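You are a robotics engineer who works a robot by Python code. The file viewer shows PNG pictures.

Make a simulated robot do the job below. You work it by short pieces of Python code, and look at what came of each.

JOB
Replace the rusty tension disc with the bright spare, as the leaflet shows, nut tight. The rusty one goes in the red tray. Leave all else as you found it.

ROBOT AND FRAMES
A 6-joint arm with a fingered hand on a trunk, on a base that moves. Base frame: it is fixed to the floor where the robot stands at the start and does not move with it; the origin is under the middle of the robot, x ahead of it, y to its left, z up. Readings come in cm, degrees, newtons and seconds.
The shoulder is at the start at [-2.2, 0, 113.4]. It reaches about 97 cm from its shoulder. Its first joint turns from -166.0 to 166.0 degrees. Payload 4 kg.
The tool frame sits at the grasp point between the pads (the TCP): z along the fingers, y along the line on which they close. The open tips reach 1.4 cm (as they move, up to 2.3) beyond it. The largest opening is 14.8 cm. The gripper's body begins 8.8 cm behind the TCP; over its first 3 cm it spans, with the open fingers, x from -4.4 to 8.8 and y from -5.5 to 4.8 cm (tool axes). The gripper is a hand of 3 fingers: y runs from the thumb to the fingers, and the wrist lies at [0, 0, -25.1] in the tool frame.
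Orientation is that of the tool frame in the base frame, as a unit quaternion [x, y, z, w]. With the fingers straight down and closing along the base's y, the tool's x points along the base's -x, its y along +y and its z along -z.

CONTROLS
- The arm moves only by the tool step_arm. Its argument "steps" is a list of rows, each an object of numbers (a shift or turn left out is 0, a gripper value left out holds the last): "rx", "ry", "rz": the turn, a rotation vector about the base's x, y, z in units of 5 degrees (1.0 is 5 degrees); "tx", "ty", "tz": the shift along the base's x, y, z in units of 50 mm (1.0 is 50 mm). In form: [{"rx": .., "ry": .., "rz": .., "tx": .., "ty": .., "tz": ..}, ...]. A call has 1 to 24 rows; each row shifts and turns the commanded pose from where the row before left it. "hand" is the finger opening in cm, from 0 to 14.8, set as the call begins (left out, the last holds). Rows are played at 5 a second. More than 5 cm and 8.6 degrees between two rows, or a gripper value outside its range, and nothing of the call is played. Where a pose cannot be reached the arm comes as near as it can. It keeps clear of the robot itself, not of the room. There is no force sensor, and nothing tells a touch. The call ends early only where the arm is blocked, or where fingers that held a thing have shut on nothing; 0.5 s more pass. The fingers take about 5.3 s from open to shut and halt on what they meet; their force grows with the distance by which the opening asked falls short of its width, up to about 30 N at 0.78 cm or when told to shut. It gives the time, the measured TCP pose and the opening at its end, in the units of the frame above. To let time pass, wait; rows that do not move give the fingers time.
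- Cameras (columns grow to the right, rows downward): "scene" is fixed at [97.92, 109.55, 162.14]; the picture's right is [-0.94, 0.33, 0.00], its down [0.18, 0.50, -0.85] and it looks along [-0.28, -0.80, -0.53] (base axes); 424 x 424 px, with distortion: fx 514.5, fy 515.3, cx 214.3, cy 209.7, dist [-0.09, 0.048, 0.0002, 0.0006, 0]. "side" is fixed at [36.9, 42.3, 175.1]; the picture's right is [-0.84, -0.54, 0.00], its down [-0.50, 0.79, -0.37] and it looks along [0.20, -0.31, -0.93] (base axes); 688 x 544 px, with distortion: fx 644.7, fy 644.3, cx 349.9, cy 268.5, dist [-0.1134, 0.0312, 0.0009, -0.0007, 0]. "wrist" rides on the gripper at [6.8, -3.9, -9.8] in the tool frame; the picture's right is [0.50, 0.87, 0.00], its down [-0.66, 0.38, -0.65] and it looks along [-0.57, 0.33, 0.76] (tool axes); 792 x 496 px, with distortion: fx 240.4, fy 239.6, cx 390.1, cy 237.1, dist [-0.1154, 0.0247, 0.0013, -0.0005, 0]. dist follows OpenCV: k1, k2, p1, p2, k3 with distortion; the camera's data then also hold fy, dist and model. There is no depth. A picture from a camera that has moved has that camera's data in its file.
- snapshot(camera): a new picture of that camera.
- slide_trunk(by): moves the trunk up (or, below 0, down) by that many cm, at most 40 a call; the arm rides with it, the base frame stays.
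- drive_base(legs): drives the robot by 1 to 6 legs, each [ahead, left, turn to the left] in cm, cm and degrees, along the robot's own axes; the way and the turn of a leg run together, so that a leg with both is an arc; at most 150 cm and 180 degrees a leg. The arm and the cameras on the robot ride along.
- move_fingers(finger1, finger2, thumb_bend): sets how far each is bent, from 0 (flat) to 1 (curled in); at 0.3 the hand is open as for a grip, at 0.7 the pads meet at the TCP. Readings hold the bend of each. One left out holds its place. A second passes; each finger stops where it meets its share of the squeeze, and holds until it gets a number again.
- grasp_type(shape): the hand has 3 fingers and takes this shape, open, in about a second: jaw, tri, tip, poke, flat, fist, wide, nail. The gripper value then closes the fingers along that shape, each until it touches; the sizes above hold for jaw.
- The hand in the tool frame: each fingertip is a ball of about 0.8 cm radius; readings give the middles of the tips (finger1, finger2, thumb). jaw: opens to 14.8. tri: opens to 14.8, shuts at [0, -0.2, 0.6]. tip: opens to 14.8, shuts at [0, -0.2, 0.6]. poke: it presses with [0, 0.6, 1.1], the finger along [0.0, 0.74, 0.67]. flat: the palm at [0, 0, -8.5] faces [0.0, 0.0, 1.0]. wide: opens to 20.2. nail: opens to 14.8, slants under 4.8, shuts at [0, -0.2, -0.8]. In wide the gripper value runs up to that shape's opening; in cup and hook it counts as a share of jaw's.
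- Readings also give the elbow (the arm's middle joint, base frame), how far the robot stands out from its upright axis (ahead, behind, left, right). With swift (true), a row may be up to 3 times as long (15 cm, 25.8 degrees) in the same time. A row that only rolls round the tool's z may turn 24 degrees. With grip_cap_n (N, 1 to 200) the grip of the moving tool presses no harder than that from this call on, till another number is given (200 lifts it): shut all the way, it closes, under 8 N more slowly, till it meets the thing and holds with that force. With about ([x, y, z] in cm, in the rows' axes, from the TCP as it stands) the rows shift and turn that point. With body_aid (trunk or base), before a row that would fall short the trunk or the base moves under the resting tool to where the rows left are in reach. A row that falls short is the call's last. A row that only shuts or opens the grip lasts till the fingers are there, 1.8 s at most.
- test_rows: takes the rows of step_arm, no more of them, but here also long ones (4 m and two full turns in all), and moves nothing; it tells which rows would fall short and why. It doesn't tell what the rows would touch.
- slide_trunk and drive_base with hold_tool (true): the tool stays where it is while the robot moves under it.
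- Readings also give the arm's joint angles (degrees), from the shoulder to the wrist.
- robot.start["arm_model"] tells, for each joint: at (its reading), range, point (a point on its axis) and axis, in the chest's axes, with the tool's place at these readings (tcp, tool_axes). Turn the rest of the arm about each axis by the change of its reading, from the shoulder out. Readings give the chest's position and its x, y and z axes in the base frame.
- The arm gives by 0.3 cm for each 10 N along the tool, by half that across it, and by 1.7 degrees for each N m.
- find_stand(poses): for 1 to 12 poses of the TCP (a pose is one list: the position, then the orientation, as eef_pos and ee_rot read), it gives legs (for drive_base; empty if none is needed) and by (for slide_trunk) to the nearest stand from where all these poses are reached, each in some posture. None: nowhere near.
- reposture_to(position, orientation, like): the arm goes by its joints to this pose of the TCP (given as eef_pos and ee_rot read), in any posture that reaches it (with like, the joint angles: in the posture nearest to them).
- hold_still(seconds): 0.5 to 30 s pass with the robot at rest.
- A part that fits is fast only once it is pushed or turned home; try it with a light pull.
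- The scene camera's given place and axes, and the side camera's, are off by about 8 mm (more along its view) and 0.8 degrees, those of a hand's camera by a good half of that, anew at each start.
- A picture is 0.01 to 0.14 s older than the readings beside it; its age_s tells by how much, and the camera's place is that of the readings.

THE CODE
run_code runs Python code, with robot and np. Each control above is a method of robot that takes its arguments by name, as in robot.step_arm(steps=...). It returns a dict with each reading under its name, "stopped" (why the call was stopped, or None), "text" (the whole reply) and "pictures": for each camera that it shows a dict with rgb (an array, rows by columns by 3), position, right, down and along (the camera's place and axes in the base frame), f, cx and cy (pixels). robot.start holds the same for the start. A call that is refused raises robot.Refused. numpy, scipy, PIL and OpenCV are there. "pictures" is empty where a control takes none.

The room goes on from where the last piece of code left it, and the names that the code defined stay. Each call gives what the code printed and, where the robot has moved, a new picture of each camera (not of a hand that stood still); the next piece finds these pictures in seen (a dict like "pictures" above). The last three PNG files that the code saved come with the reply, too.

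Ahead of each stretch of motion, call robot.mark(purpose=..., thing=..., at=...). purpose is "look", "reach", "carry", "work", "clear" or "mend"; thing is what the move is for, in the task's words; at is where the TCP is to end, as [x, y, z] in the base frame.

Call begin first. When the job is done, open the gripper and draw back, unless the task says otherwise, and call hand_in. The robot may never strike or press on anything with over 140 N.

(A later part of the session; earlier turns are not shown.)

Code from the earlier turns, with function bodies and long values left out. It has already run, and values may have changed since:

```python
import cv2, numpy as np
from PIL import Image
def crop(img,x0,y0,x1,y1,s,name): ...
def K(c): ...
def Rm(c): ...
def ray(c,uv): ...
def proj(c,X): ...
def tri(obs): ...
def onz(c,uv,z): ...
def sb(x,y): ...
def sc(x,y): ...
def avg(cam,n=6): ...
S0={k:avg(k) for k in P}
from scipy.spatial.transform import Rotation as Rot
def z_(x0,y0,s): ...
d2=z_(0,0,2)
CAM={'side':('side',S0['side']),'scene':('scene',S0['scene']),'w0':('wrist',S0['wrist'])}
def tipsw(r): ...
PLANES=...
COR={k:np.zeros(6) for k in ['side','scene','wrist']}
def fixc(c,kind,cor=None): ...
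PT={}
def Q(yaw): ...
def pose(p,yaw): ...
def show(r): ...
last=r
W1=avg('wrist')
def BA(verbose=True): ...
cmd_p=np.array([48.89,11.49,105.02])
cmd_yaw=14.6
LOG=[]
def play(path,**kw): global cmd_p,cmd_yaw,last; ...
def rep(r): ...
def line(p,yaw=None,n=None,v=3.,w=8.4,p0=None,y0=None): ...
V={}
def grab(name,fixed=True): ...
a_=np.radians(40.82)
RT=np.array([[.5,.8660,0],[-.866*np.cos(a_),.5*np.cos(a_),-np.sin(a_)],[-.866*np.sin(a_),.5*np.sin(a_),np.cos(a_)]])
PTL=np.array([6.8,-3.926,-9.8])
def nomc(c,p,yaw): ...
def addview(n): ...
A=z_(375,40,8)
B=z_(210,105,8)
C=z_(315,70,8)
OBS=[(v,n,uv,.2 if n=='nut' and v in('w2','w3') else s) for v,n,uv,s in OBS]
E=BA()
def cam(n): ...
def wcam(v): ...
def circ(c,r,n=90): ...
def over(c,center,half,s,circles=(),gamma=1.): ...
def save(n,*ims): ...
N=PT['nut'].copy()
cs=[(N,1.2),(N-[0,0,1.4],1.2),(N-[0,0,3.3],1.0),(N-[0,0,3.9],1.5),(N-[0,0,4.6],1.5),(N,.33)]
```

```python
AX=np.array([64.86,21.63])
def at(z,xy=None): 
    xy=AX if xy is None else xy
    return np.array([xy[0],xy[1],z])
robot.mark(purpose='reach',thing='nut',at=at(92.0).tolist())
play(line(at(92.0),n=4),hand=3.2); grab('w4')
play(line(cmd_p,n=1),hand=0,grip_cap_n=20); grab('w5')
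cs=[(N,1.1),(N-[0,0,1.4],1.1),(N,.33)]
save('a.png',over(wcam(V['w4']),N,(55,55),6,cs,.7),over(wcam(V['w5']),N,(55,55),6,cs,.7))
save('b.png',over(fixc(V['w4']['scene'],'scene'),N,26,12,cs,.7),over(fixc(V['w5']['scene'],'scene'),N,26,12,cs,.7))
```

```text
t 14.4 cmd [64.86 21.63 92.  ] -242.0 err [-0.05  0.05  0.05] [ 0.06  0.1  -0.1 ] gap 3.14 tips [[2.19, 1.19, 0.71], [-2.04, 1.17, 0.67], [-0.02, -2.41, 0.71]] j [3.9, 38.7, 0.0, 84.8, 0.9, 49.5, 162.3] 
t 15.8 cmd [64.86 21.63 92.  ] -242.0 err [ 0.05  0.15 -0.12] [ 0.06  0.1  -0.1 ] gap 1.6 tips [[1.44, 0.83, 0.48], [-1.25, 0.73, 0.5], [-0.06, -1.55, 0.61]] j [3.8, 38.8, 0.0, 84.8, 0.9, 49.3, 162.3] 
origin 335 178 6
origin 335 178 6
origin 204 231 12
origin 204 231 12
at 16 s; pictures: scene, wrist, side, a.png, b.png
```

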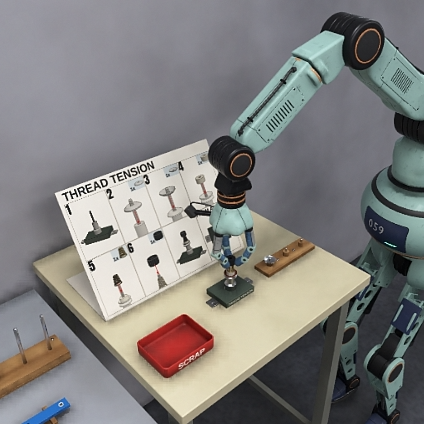

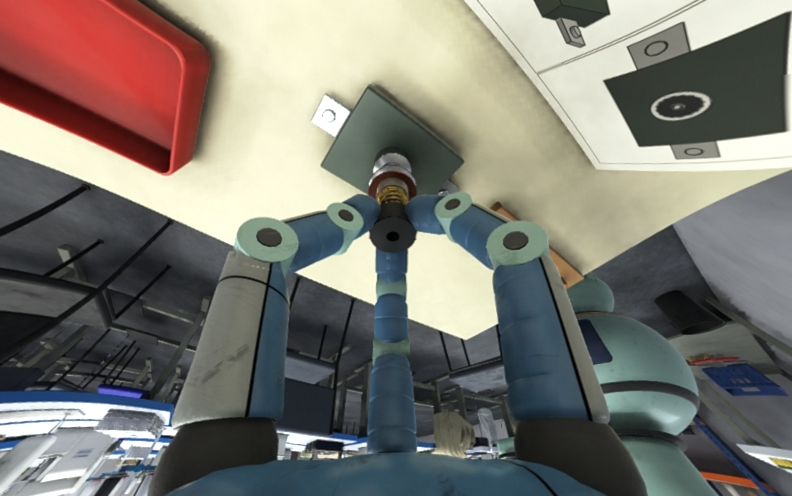

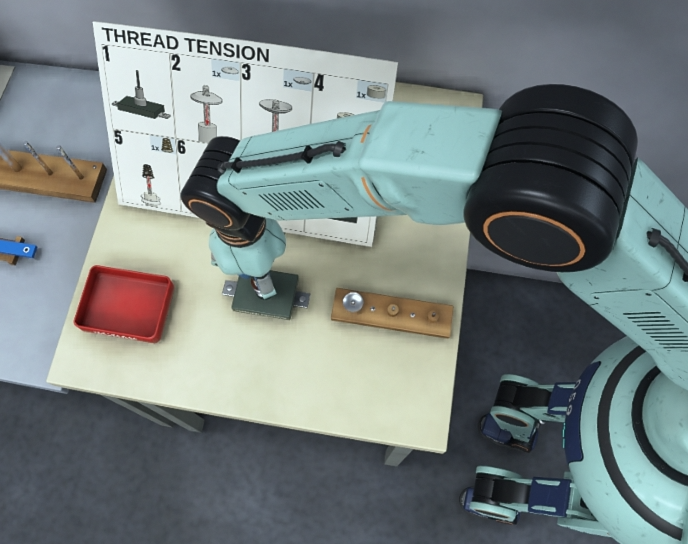

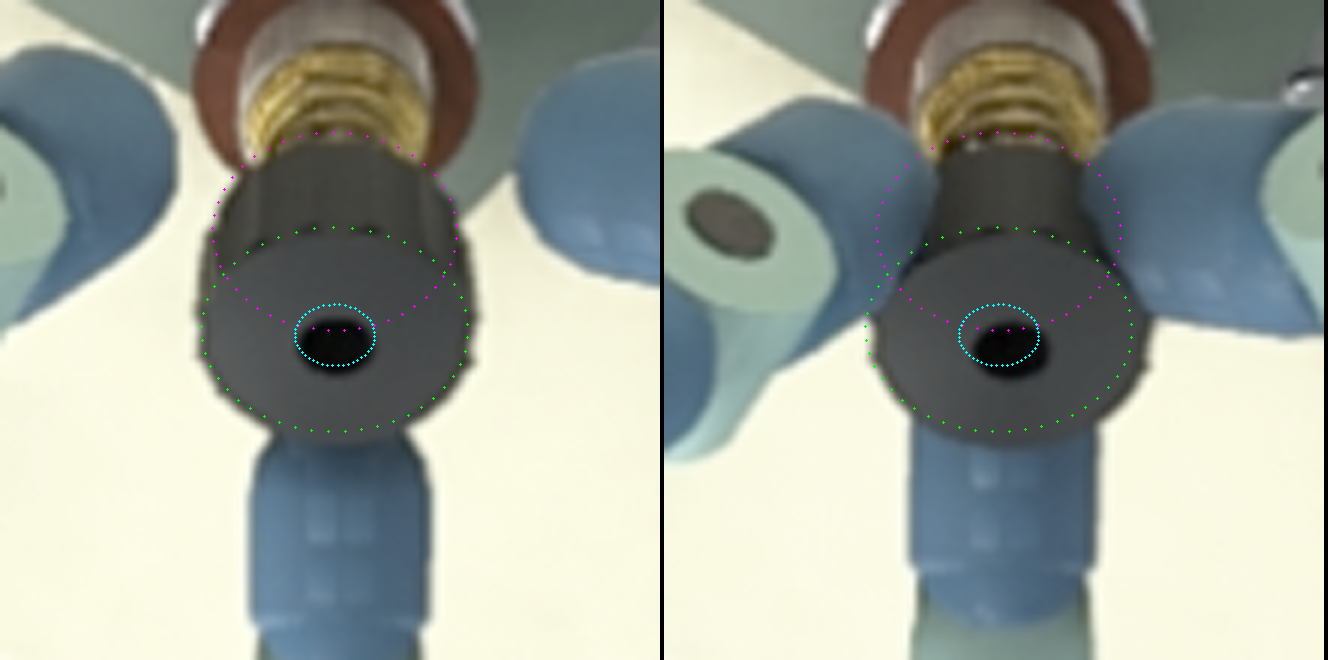

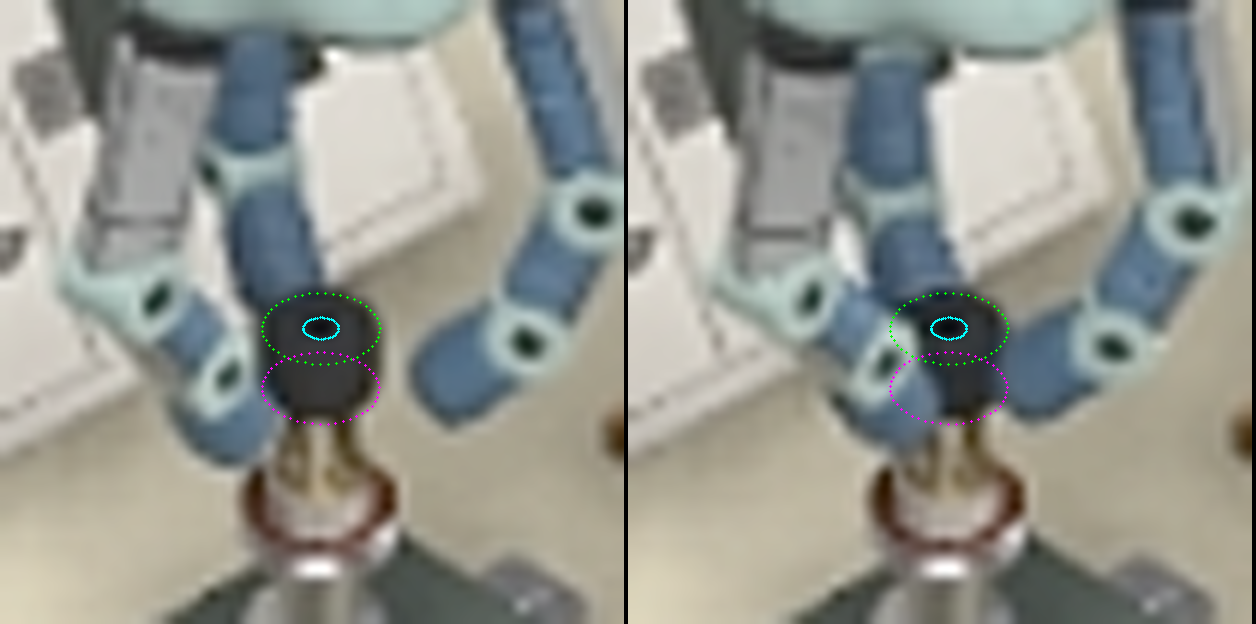

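```python
robot.mark(purpose='work',thing='nut',at=at(92.0).tolist())
ys=-242+np.cumsum([6,10,16]+[22]*13+[8])
play([(cmd_p.copy(),y) for y in ys]); grab('w6')
save('a.png',over(wcam(V['w5']),N,(55,65),6,cs,.7),over(wcam(V['w6']),N,(55,65),6,cs,.7))
save('b.png',over(fixc(V['w5']['scene'],'scene'),N,26,12,cs,.7),over(fixc(V['w6']['scene'],'scene'),N,26,12,cs,.7))
save('c.png',over(fixc(S0['side'],'side'),N,26,12,cs,.7),over(fixc(V['w6']['side'],'side'),N,26,12,cs,.7))
```

```text
t 19.6 cmd [64.86 21.63 92.  ] 84 err [0.01 0.31 0.02] [-0.09 -0.08  0.09] gap 1.58 tips [[1.44, 0.78, 0.52], [-1.16, 0.72, 0.54], [0.03, -1.56, 0.6]] j [3.6, 38.8, 0.0, 84.6, 0.5, 49.4, -163.3] 
origin 335 168 6
origin 335 168 6
origin 204 231 12
origin 204 231 12
origin 231 244 12
origin 231 244 12
at 20 s; pictures: scene, wrist, side, a.png, b.png, c.png
```

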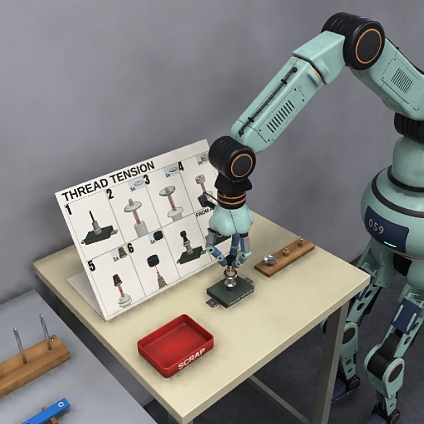

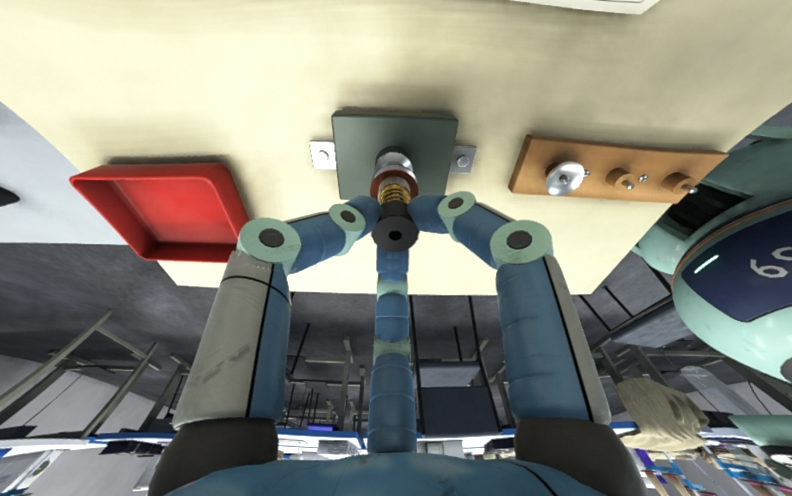

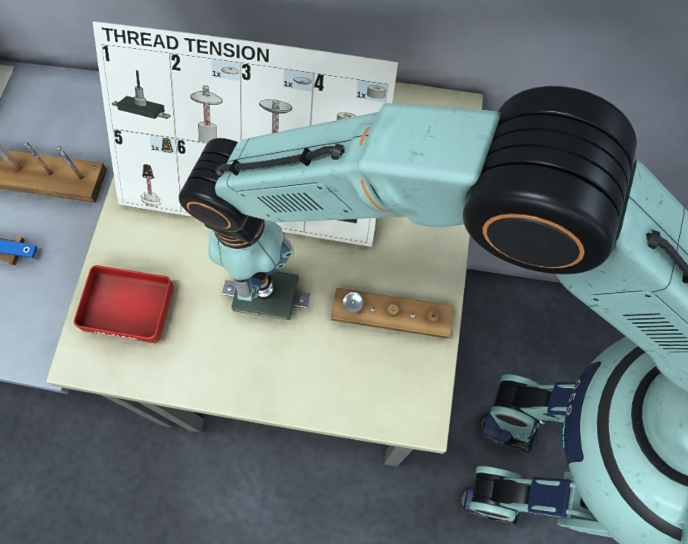

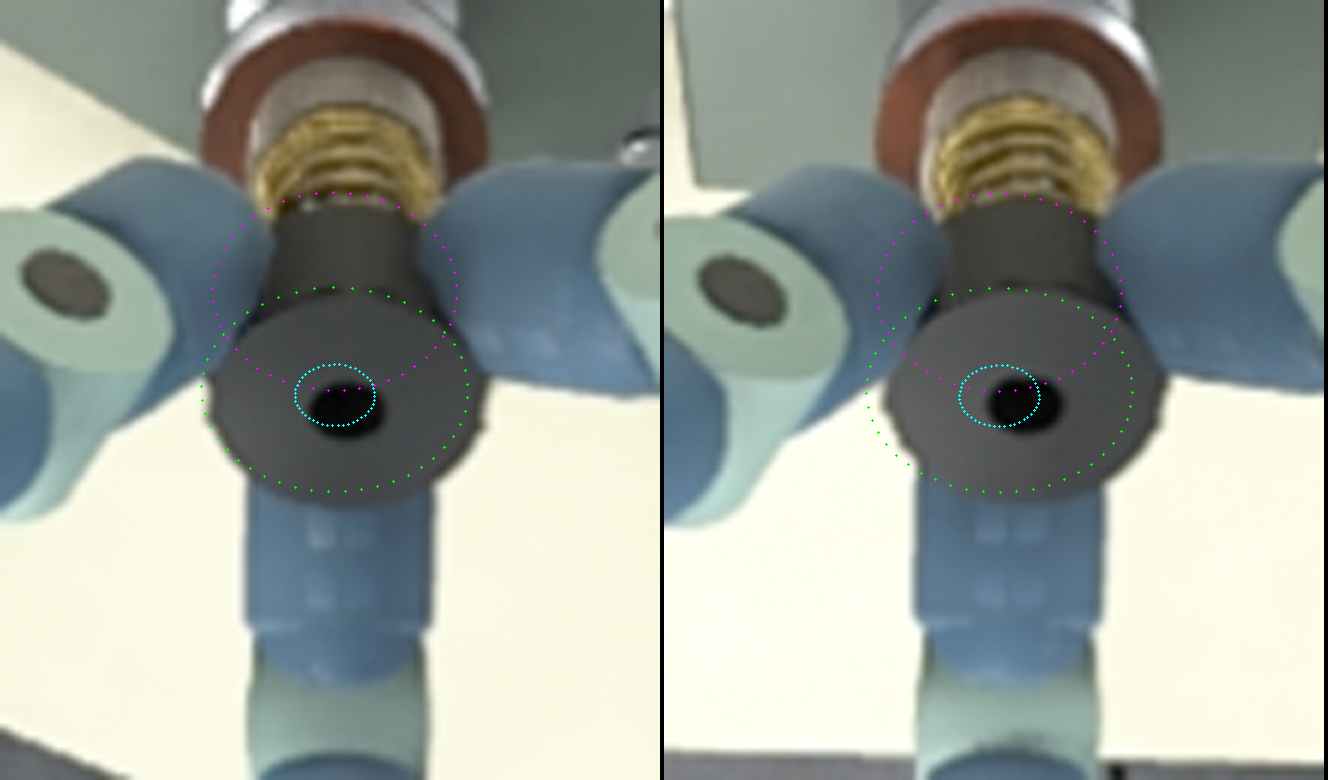

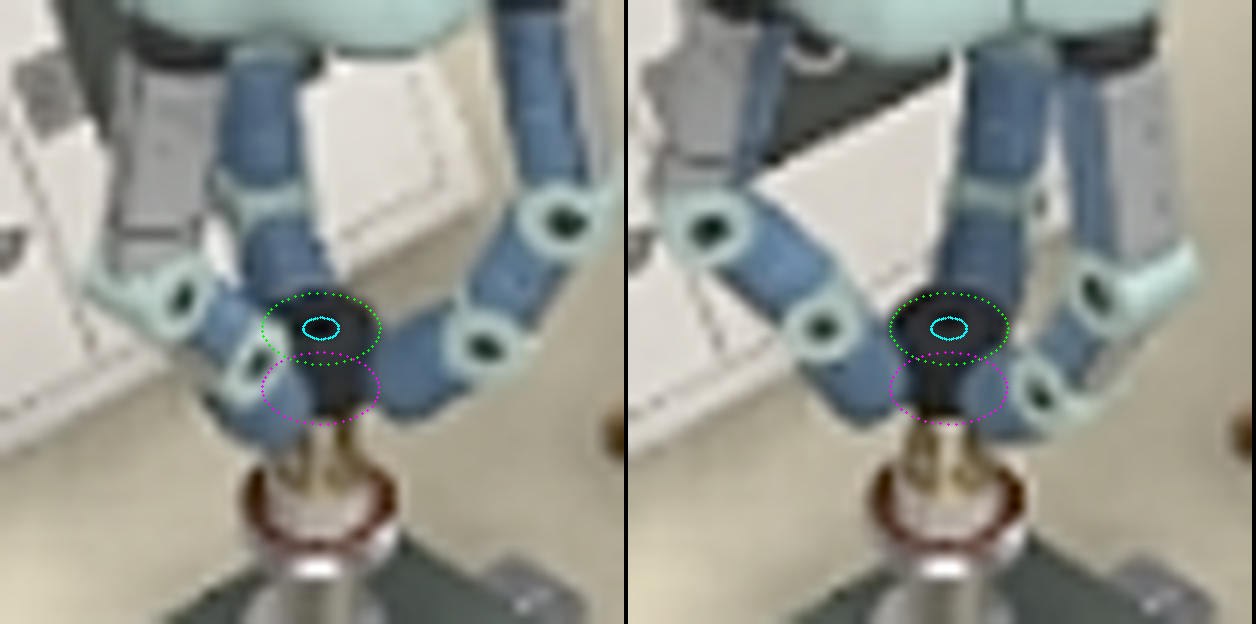

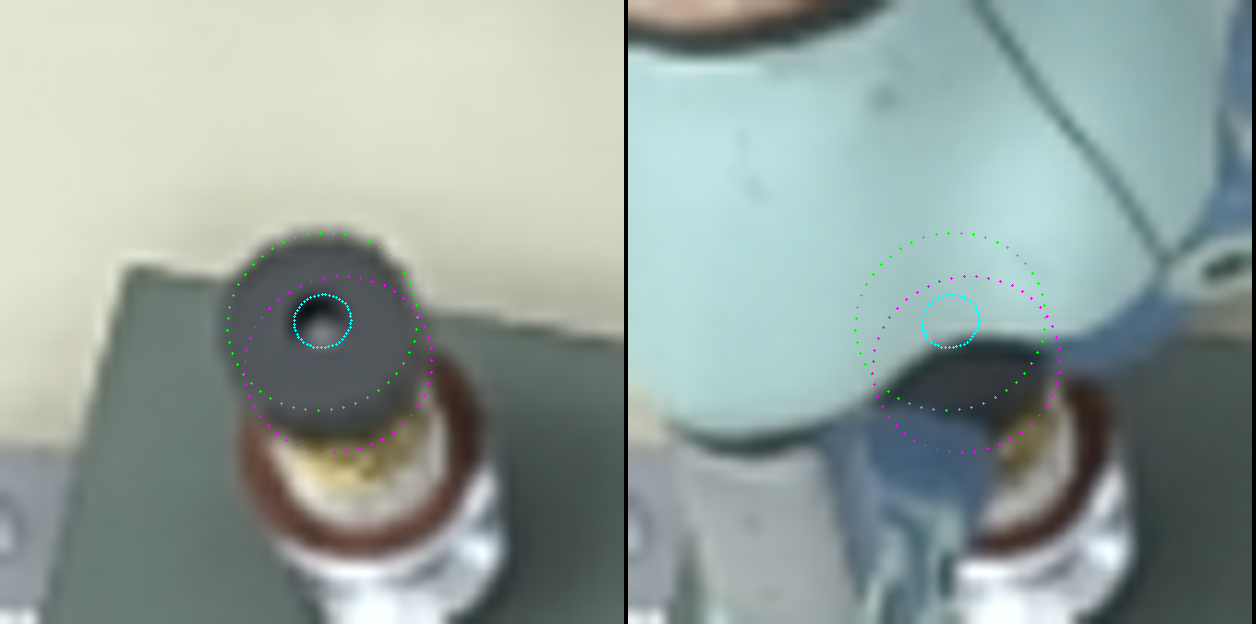

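```python
robot.mark(purpose='work',thing='nut',at=at(92.3).tolist())
play(line(at(92.3),n=1)); grab('w7')
def cmp(a,b,c=None,cs_=None):
    c=N if c is None else c; cs_=cs if cs_ is None else cs_
    save('a.png',*[over(wcam(V[k]),(392,225),(55,65),6,cs_,.7) for k in (a,b)])
    save('b.png',*[over(fixc(V[k]['scene'],'scene'),c,26,12,cs_,.7) for k in (a,b)])
cmp('w6','w7')
```

```text
t 20.1 cmd [64.86 21.63 92.3 ] 84.0 err [-0.01  0.38 -0.15] [ 0.  0. -0.] gap 1.57 tips [[1.44, 0.78, 0.52], [-1.16, 0.72, 0.54], [0.03, -1.56, 0.6]] j [3.6, 38.7, 0.0, 84.6, 0.6, 49.5, -163.4] 
origin 337 160 6
origin 337 160 6
origin 204 231 12
origin 204 231 12
at 20 s; pictures: scene, wrist, side, a.png, b.png
```

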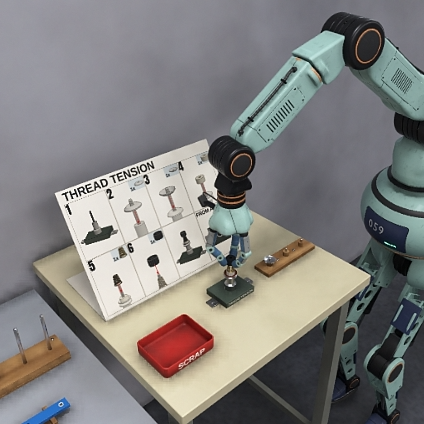

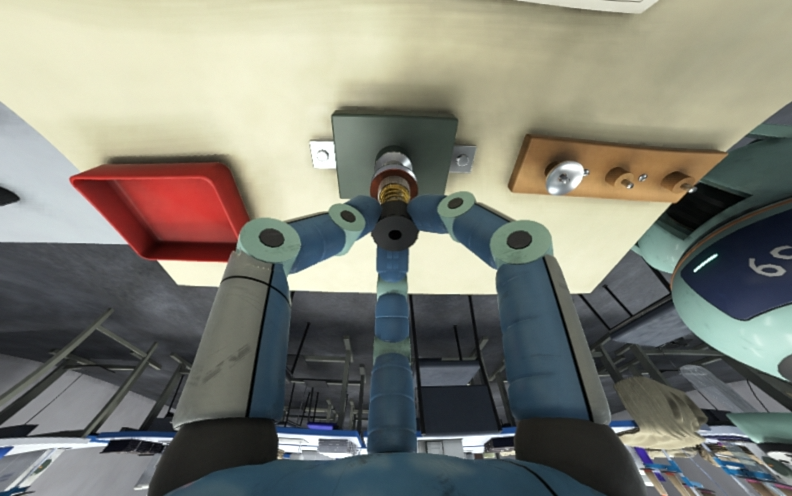

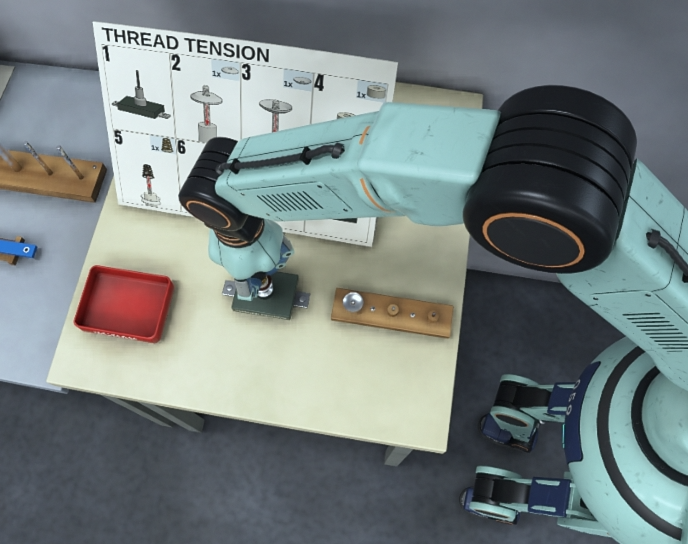

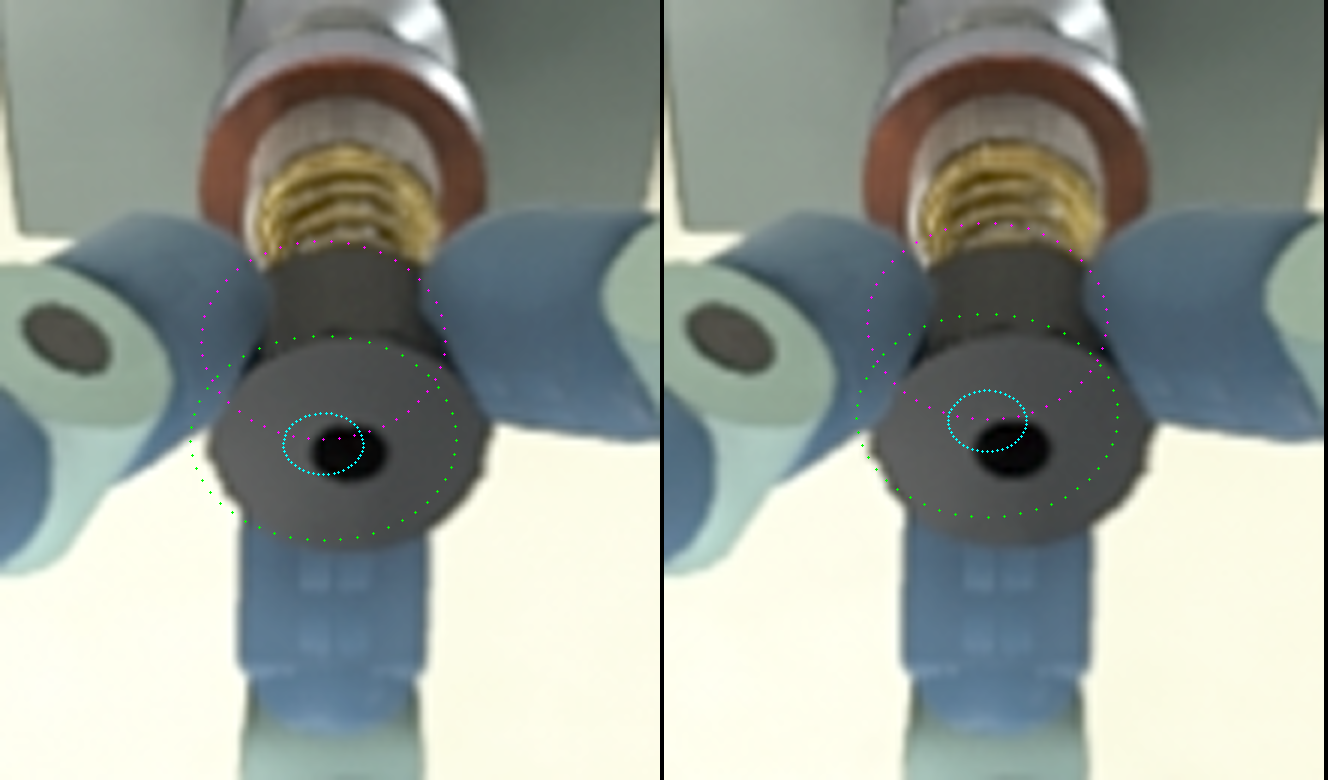

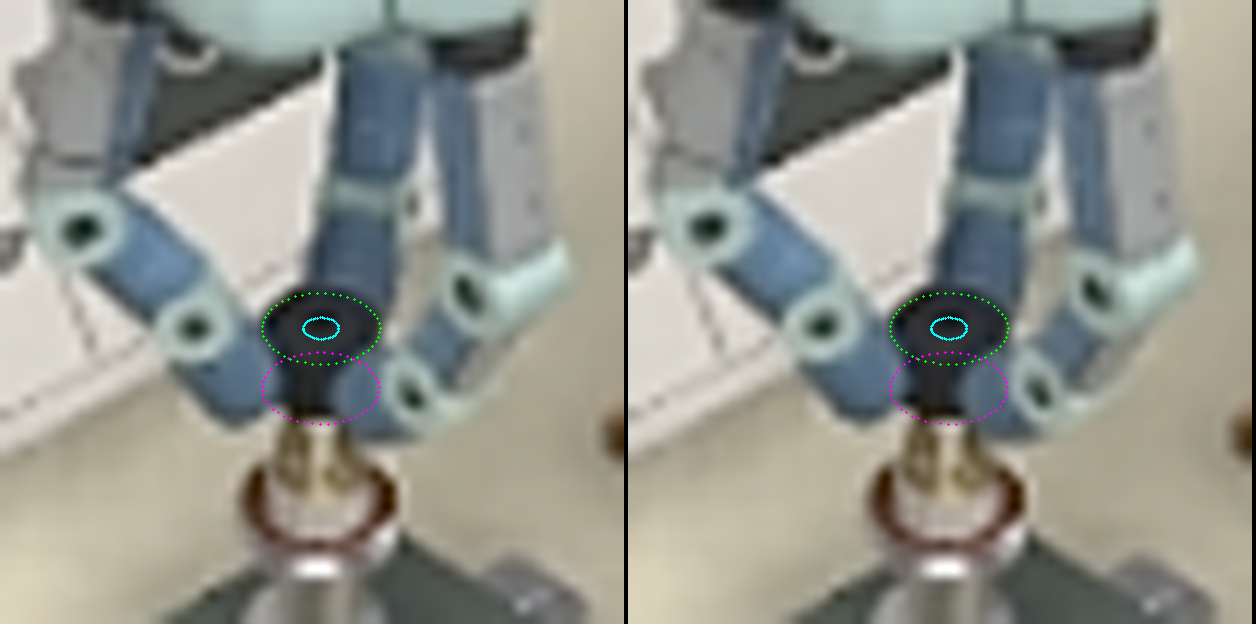

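```python
def stroke(y1,dz_first=0,dz_last=0):
    s=np.sign(y1-cmd_yaw); tot=abs(y1-cmd_yaw); n=int(np.ceil((tot-16)/23.))
    st=[8]+[(tot-16)/n]*n+[8]; ys=cmd_yaw+s*np.cumsum(st)
    p=cmd_p+[0,0,dz_first]; path=[(p.copy(),y) for y in ys]; path[-1]=(p+[0,0,dz_last],ys[-1]); return path
def hold(n=1): return [(cmd_p.copy(),cmd_yaw)]*n
robot.mark(purpose='work',thing='nut',at=at(92.5).tolist())
play(hold(),hand=3.2); grab('w8')
play(stroke(-244,dz_first=-.1)); grab('w9')
play(hold(),hand=0,grip_cap_n=15); grab('w10')
play(stroke(86,dz_last=.35)); grab('w11')
cmp('w10','w11')
save('c.png',*[over(wcam(V[k]),(392,225),(55,65),6,cs,.7) for k in ('w8','w9')])
```

```text
t 21.2 cmd [64.86 21.63 92.3 ] 84.0 err [-0.05 -0.02  0.06] [-0.09 -0.08 -0.  ] gap 3.33 tips [[2.02, 1.21, 0.64], [-2.07, 1.29, 0.6], [-0.06, -2.46, 0.6]] j [3.7, 38.4, 0.0, 84.7, 0.5, 49.7, -163.4] 
t 24.9 cmd [64.86 21.63 92.2 ] -244.0 err [-0.01  0.03  0.  ] [-0.04  0.16 -0.27] gap 3.33 tips [[2.02, 1.21, 0.64], [-2.07, 1.19, 0.57], [-0.06, -2.46, 0.6]] j [3.8, 38.7, 0.0, 84.3, 0.5, 50.1, 164.7] 
t 26.4 cmd [64.86 21.63 92.2 ] -244.0 err [-0.1   0.1   0.14] [ 0.06  0.1  -0.17] gap 1.64 tips [[1.3, 0.69, 0.58], [-1.47, 0.8, 0.6], [-0.01, -1.62, 0.64]] j [3.9, 38.7, 0.0, 84.5, 0.7, 49.8, 164.5] 
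t 30.0 cmd [64.86 21.63 92.55] 86.0 err [-0.04 -0.07 -0.32] [-0.16  0.17 -0.21] gap 1.68 tips [[1.18, 0.82, 0.51], [-1.52, 0.82, 0.63], [0.01, -1.61, 0.56]] j [3.8, 38.5, 0.0, 84.6, 0.5, 49.9, -165.3] 
origin 337 160 6
origin 337 160 6
origin 204 231 12
origin 204 231 12
origin 337 160 6
origin 337 160 6
at 30 s; pictures: scene, wrist, side, a.png, b.png, c.png
```

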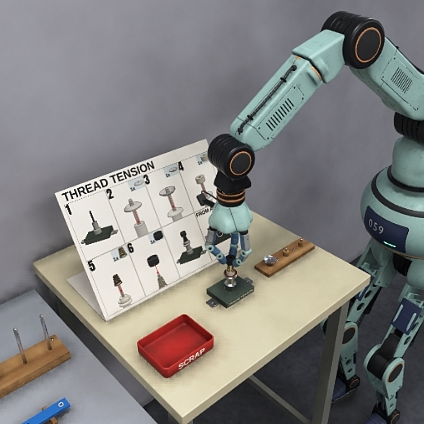

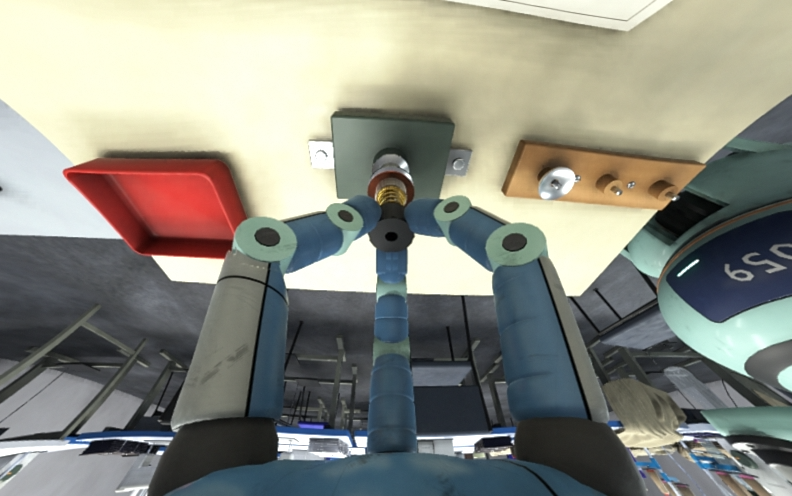

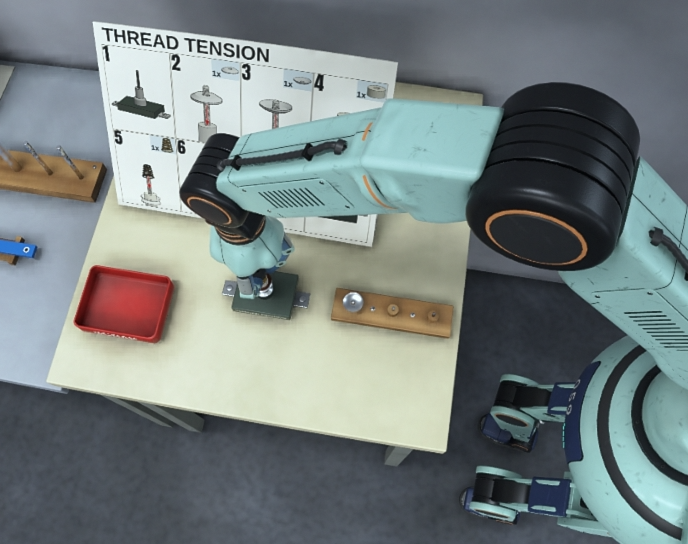

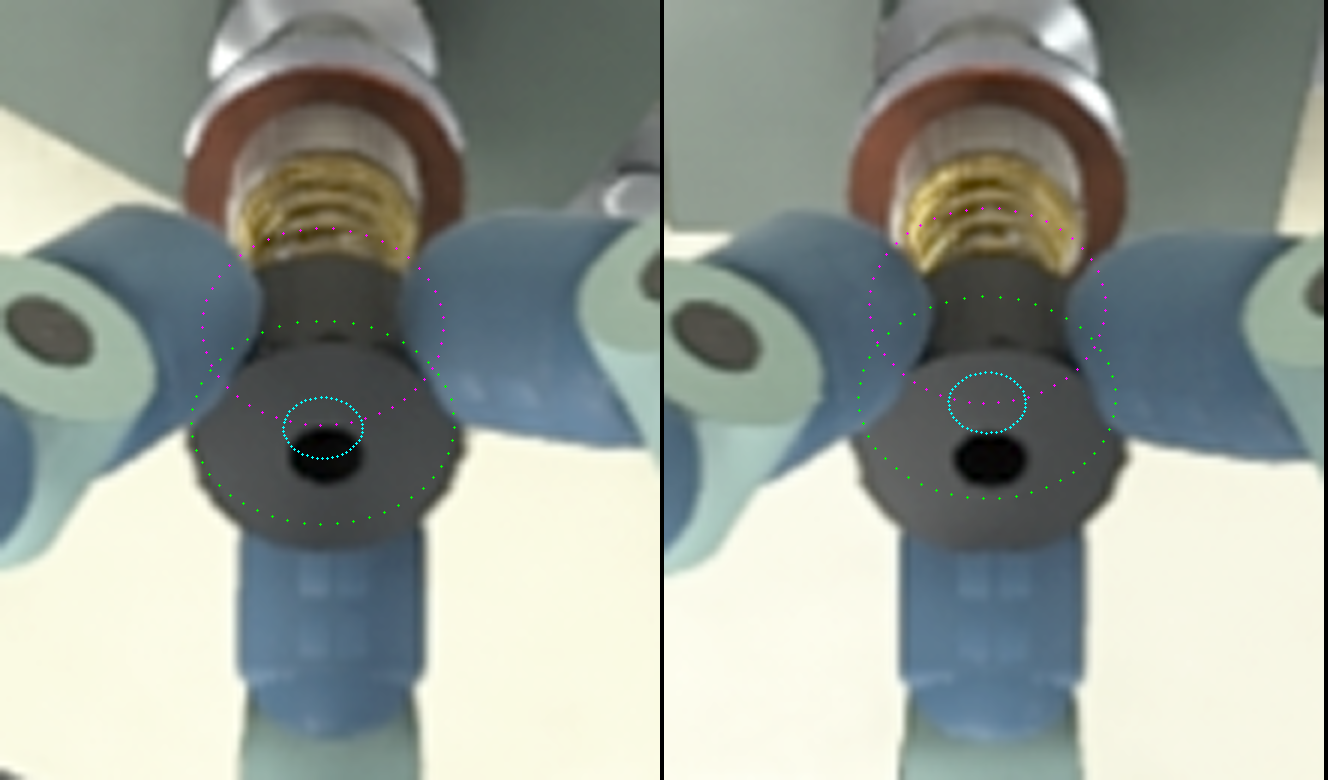

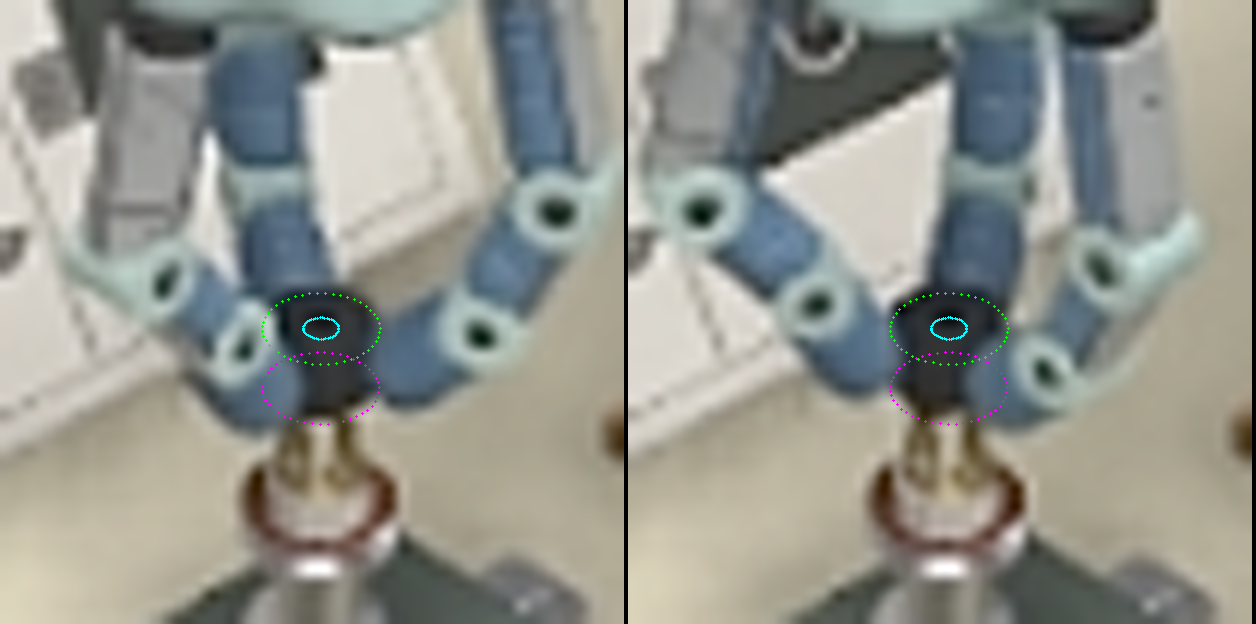

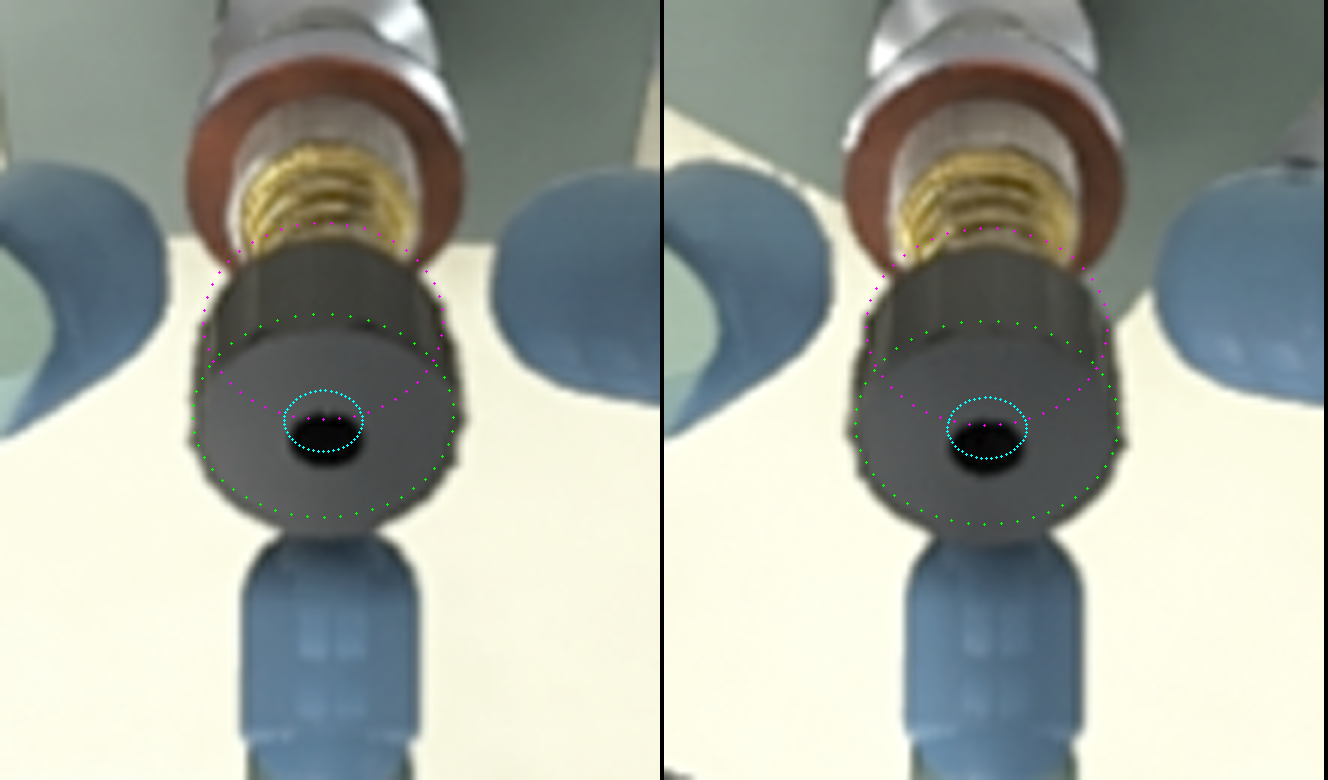

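```python
def prof(c):
    g=c['rgb'].astype(float).mean(2); return g[253:270,229:232].mean(1)
np.set_printoptions(linewidth=200)
print('S0',prof(S0['scene']).round())
for k in ['w3','w4','w5','w6','w7','w8','w9','w10','w11']: print(k,prof(V[k]['scene']).round())
def hole(c,uv0=(392,235),h=12):
    g=c['rgb'].astype(float).mean(2); x0,y0=int(uv0[0]-h),int(uv0[1]-h); g=g[y0:y0+2*h,x0:x0+2*h]
    lo=np.sort(g.ravel())[:10].mean(); hi=np.median(g); w=np.clip((hi*.75+lo*.25-g)/((hi-lo)*.5),0,1)
    n,lab=cv2.connectedComponents((w>0).astype(np.uint8)); w=w*(lab==lab.ravel()[g.argmin()])
    yy,xx=np.mgrid[:2*h,:2*h]; return np.array([x0+(w*xx).sum()/w.sum(),y0+(w*yy).sum()/w.sum()]),w.sum()
def zaxis(c,uv,xy=None):
    xy=AX if xy is None else xy
    o,d=ray(c,uv); t=np.dot(xy-o[:2],d[:2])/np.dot(d[:2],d[:2]); return o+t*d
for k in ['w4','w5','w6','w7','w8','w9','w10','w11']:
    uv,a=hole(V[k]['wrist']); print(k,uv,round(a,1),zaxis(wcam(V[k]),uv))
save('b.png',*[over(fixc(V[k]['scene'],'scene'),N-[0,0,1.5],(9,16),18,[],.7) for k in ('w4','w8','w10','w11')])
```

```text
S0 [212. 197.  35.  35.  24.  18.  42.  43.  37.  36.  36.  33.  27. 115. 125. 120. 120.]
w3 [176. 161.  26.  27.  18.  14.  35.  36.  35.  36.  36.  33.  27. 114. 123. 119. 119.]
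w4 [ 98.  78.  26.  27.  16.  12.  29.  30.  29.  30.  29.  28.  23.  81.  96.  96. 102.]
w5 [82. 84. 25. 24. 14.  8. 26. 26. 23. 29. 38. 42. 38. 92. 90. 80. 86.]
w6 [ 60.  53.  19.  23.  11.  19.  26.  25.  19.  21.  25.  23.  16. 131. 103. 107. 113.]
w7 [ 60.  52.  20.  23.  11.  19.  27.  25.  20.  22.  27.  23.  14. 130. 103. 107. 113.]
w8 [ 59.  79.  21.  24.  11.  19.  29.  27.  28.  28.  28.  25.  20. 123. 111. 111. 113.]
w9 [ 92.  76.  22.  26.  12.  19.  29.  29.  27.  28.  27.  25.  21. 109. 107. 105. 108.]
w10 [ 80.  77.  23.  25.  11.  19.  29.  27.  26.  30.  31.  25.  21. 119. 107. 104. 106.]
w11 [ 50.  39.  19.  18.   8.  22.  26.  25.  25.  24.  24.  20.  53. 121. 109. 109. 114.]
w4 [390.57 235.26] 95.7 [64.86 21.63 92.18]
w5 [392.46 236.02] 96.7 [64.81 21.55 92.24]
w6 [394.9  235.06] 99.4 [64.67 21.54 92.17]
w7 [394.76 234.43] 100.8 [64.68 21.54 92.43]
w8 [391.04 232.91] 89.9 [64.84 21.62 92.3 ]
w9 [390.36 234.14] 91.8 [64.87 21.64 92.3 ]
w10 [390.85 235.45] 94.0 [64.85 21.62 92.4 ]
w11 [391.04 236.1 ] 89.2 [64.84 21.62 92.8 ]
origin 221 247 18
origin 221 247 18
origin 221 247 18
origin 221 247 18
at 30 s; pictures: b.png
```

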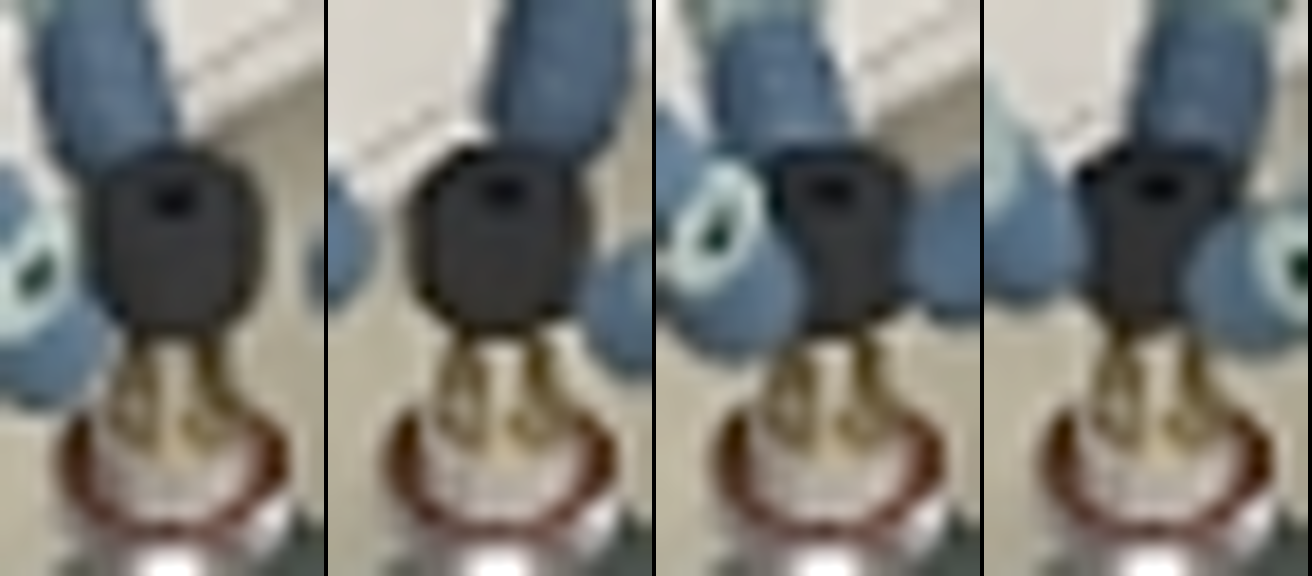

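```python
def unscrew(tag,zg):
    robot.mark(purpose='work',thing='nut',at=at(zg+.35).tolist())
    play(hold(),hand=3.0); grab(tag+'a')
    play(stroke(-244,dz_first=zg-cmd_p[2])); grab(tag+'b')
    play(hold(),hand=0,grip_cap_n=15); grab(tag+'c')
    play(stroke(86,dz_last=.35)); grab(tag+'d')
    for k in 'abcd':
        k=tag+k; uv,a=hole(V[k]['wrist']); print(k,uv,round(a,1),zaxis(wcam(V[k]),uv),prof(V[k]['scene']).round())
unscrew('u3',92.3); cmp('w11','u3d')
```

```text
t 31.0 cmd [64.86 21.63 92.55] 86.0 err [-0.13  0.15  0.18] [-0.16  0.17 -0.21] gap 3.06 tips [[2.08, 1.19, 0.62], [-1.93, 1.11, 0.62], [0.06, -2.33, 0.56]] j [3.8, 38.2, 0.0, 84.6, 0.5, 50.2, -165.3] 
t 34.6 cmd [64.86 21.63 92.3 ] -244.0 err [-0.15  0.03  0.08] [ 0.06  0.1  -0.27] gap 3.04 tips [[2.08, 1.19, 0.62], [-1.93, 1.11, 0.62], [0.06, -2.33, 0.56]] j [3.8, 38.4, 0.0, 84.7, 0.6, 49.7, 164.8] 
t 36.0 cmd [64.86 21.63 92.3 ] -244.0 err [-0.14  0.06  0.07] [ 0.06  0.1  -0.17] gap 1.53 tips [[1.33, 0.88, 0.52], [-1.32, 0.82, 0.58], [-0.05, -1.64, 0.66]] j [3.8, 38.5, 0.0, 84.7, 0.6, 49.8, 164.7] 
t 39.9 cmd [64.86 21.63 92.65] 86.0 err [-0.17  0.05 -0.15] [-0.24  0.09  0.11] gap 1.58 tips [[1.33, 0.88, 0.52], [-1.42, 0.72, 0.53], [-0.05, -1.64, 0.66]] j [3.7, 38.4, 0.0, 84.7, 0.4, 50.1, -165.5] 
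u3a [389.51 230.96] 89.0 [64.91 21.65 92.4 ] [ 86.  72.  21.  22.   8.  24.  29.  30.  29.  29.  29.  24.  55. 124. 109. 110. 114.]
u3b [389.11 234.01] 94.9 [64.9  21.69 92.39] [ 67.  43.  23.  21.   8.  24.  31.  28.  29.  29.  28.  22.  54. 122. 113. 108. 110.]
u3c [389.7  233.93] 94.5 [64.88 21.67 92.38] [ 78.  52.  23.  20.   8.  24.  29.  27.  28.  31.  30.  22.  58. 118. 107. 104. 105.]
u3d [389.53 233.83] 92.0 [64.91 21.65 92.72] [ 54.  24.  22.  15.  13.  24.  27.  26.  25.  25.  25.  19.  49. 123. 111. 111. 114.]
origin 337 160 6
origin 337 160 6
origin 204 231 12
origin 204 231 12
at 40 s; pictures: scene, wrist, side, a.png, b.png
```

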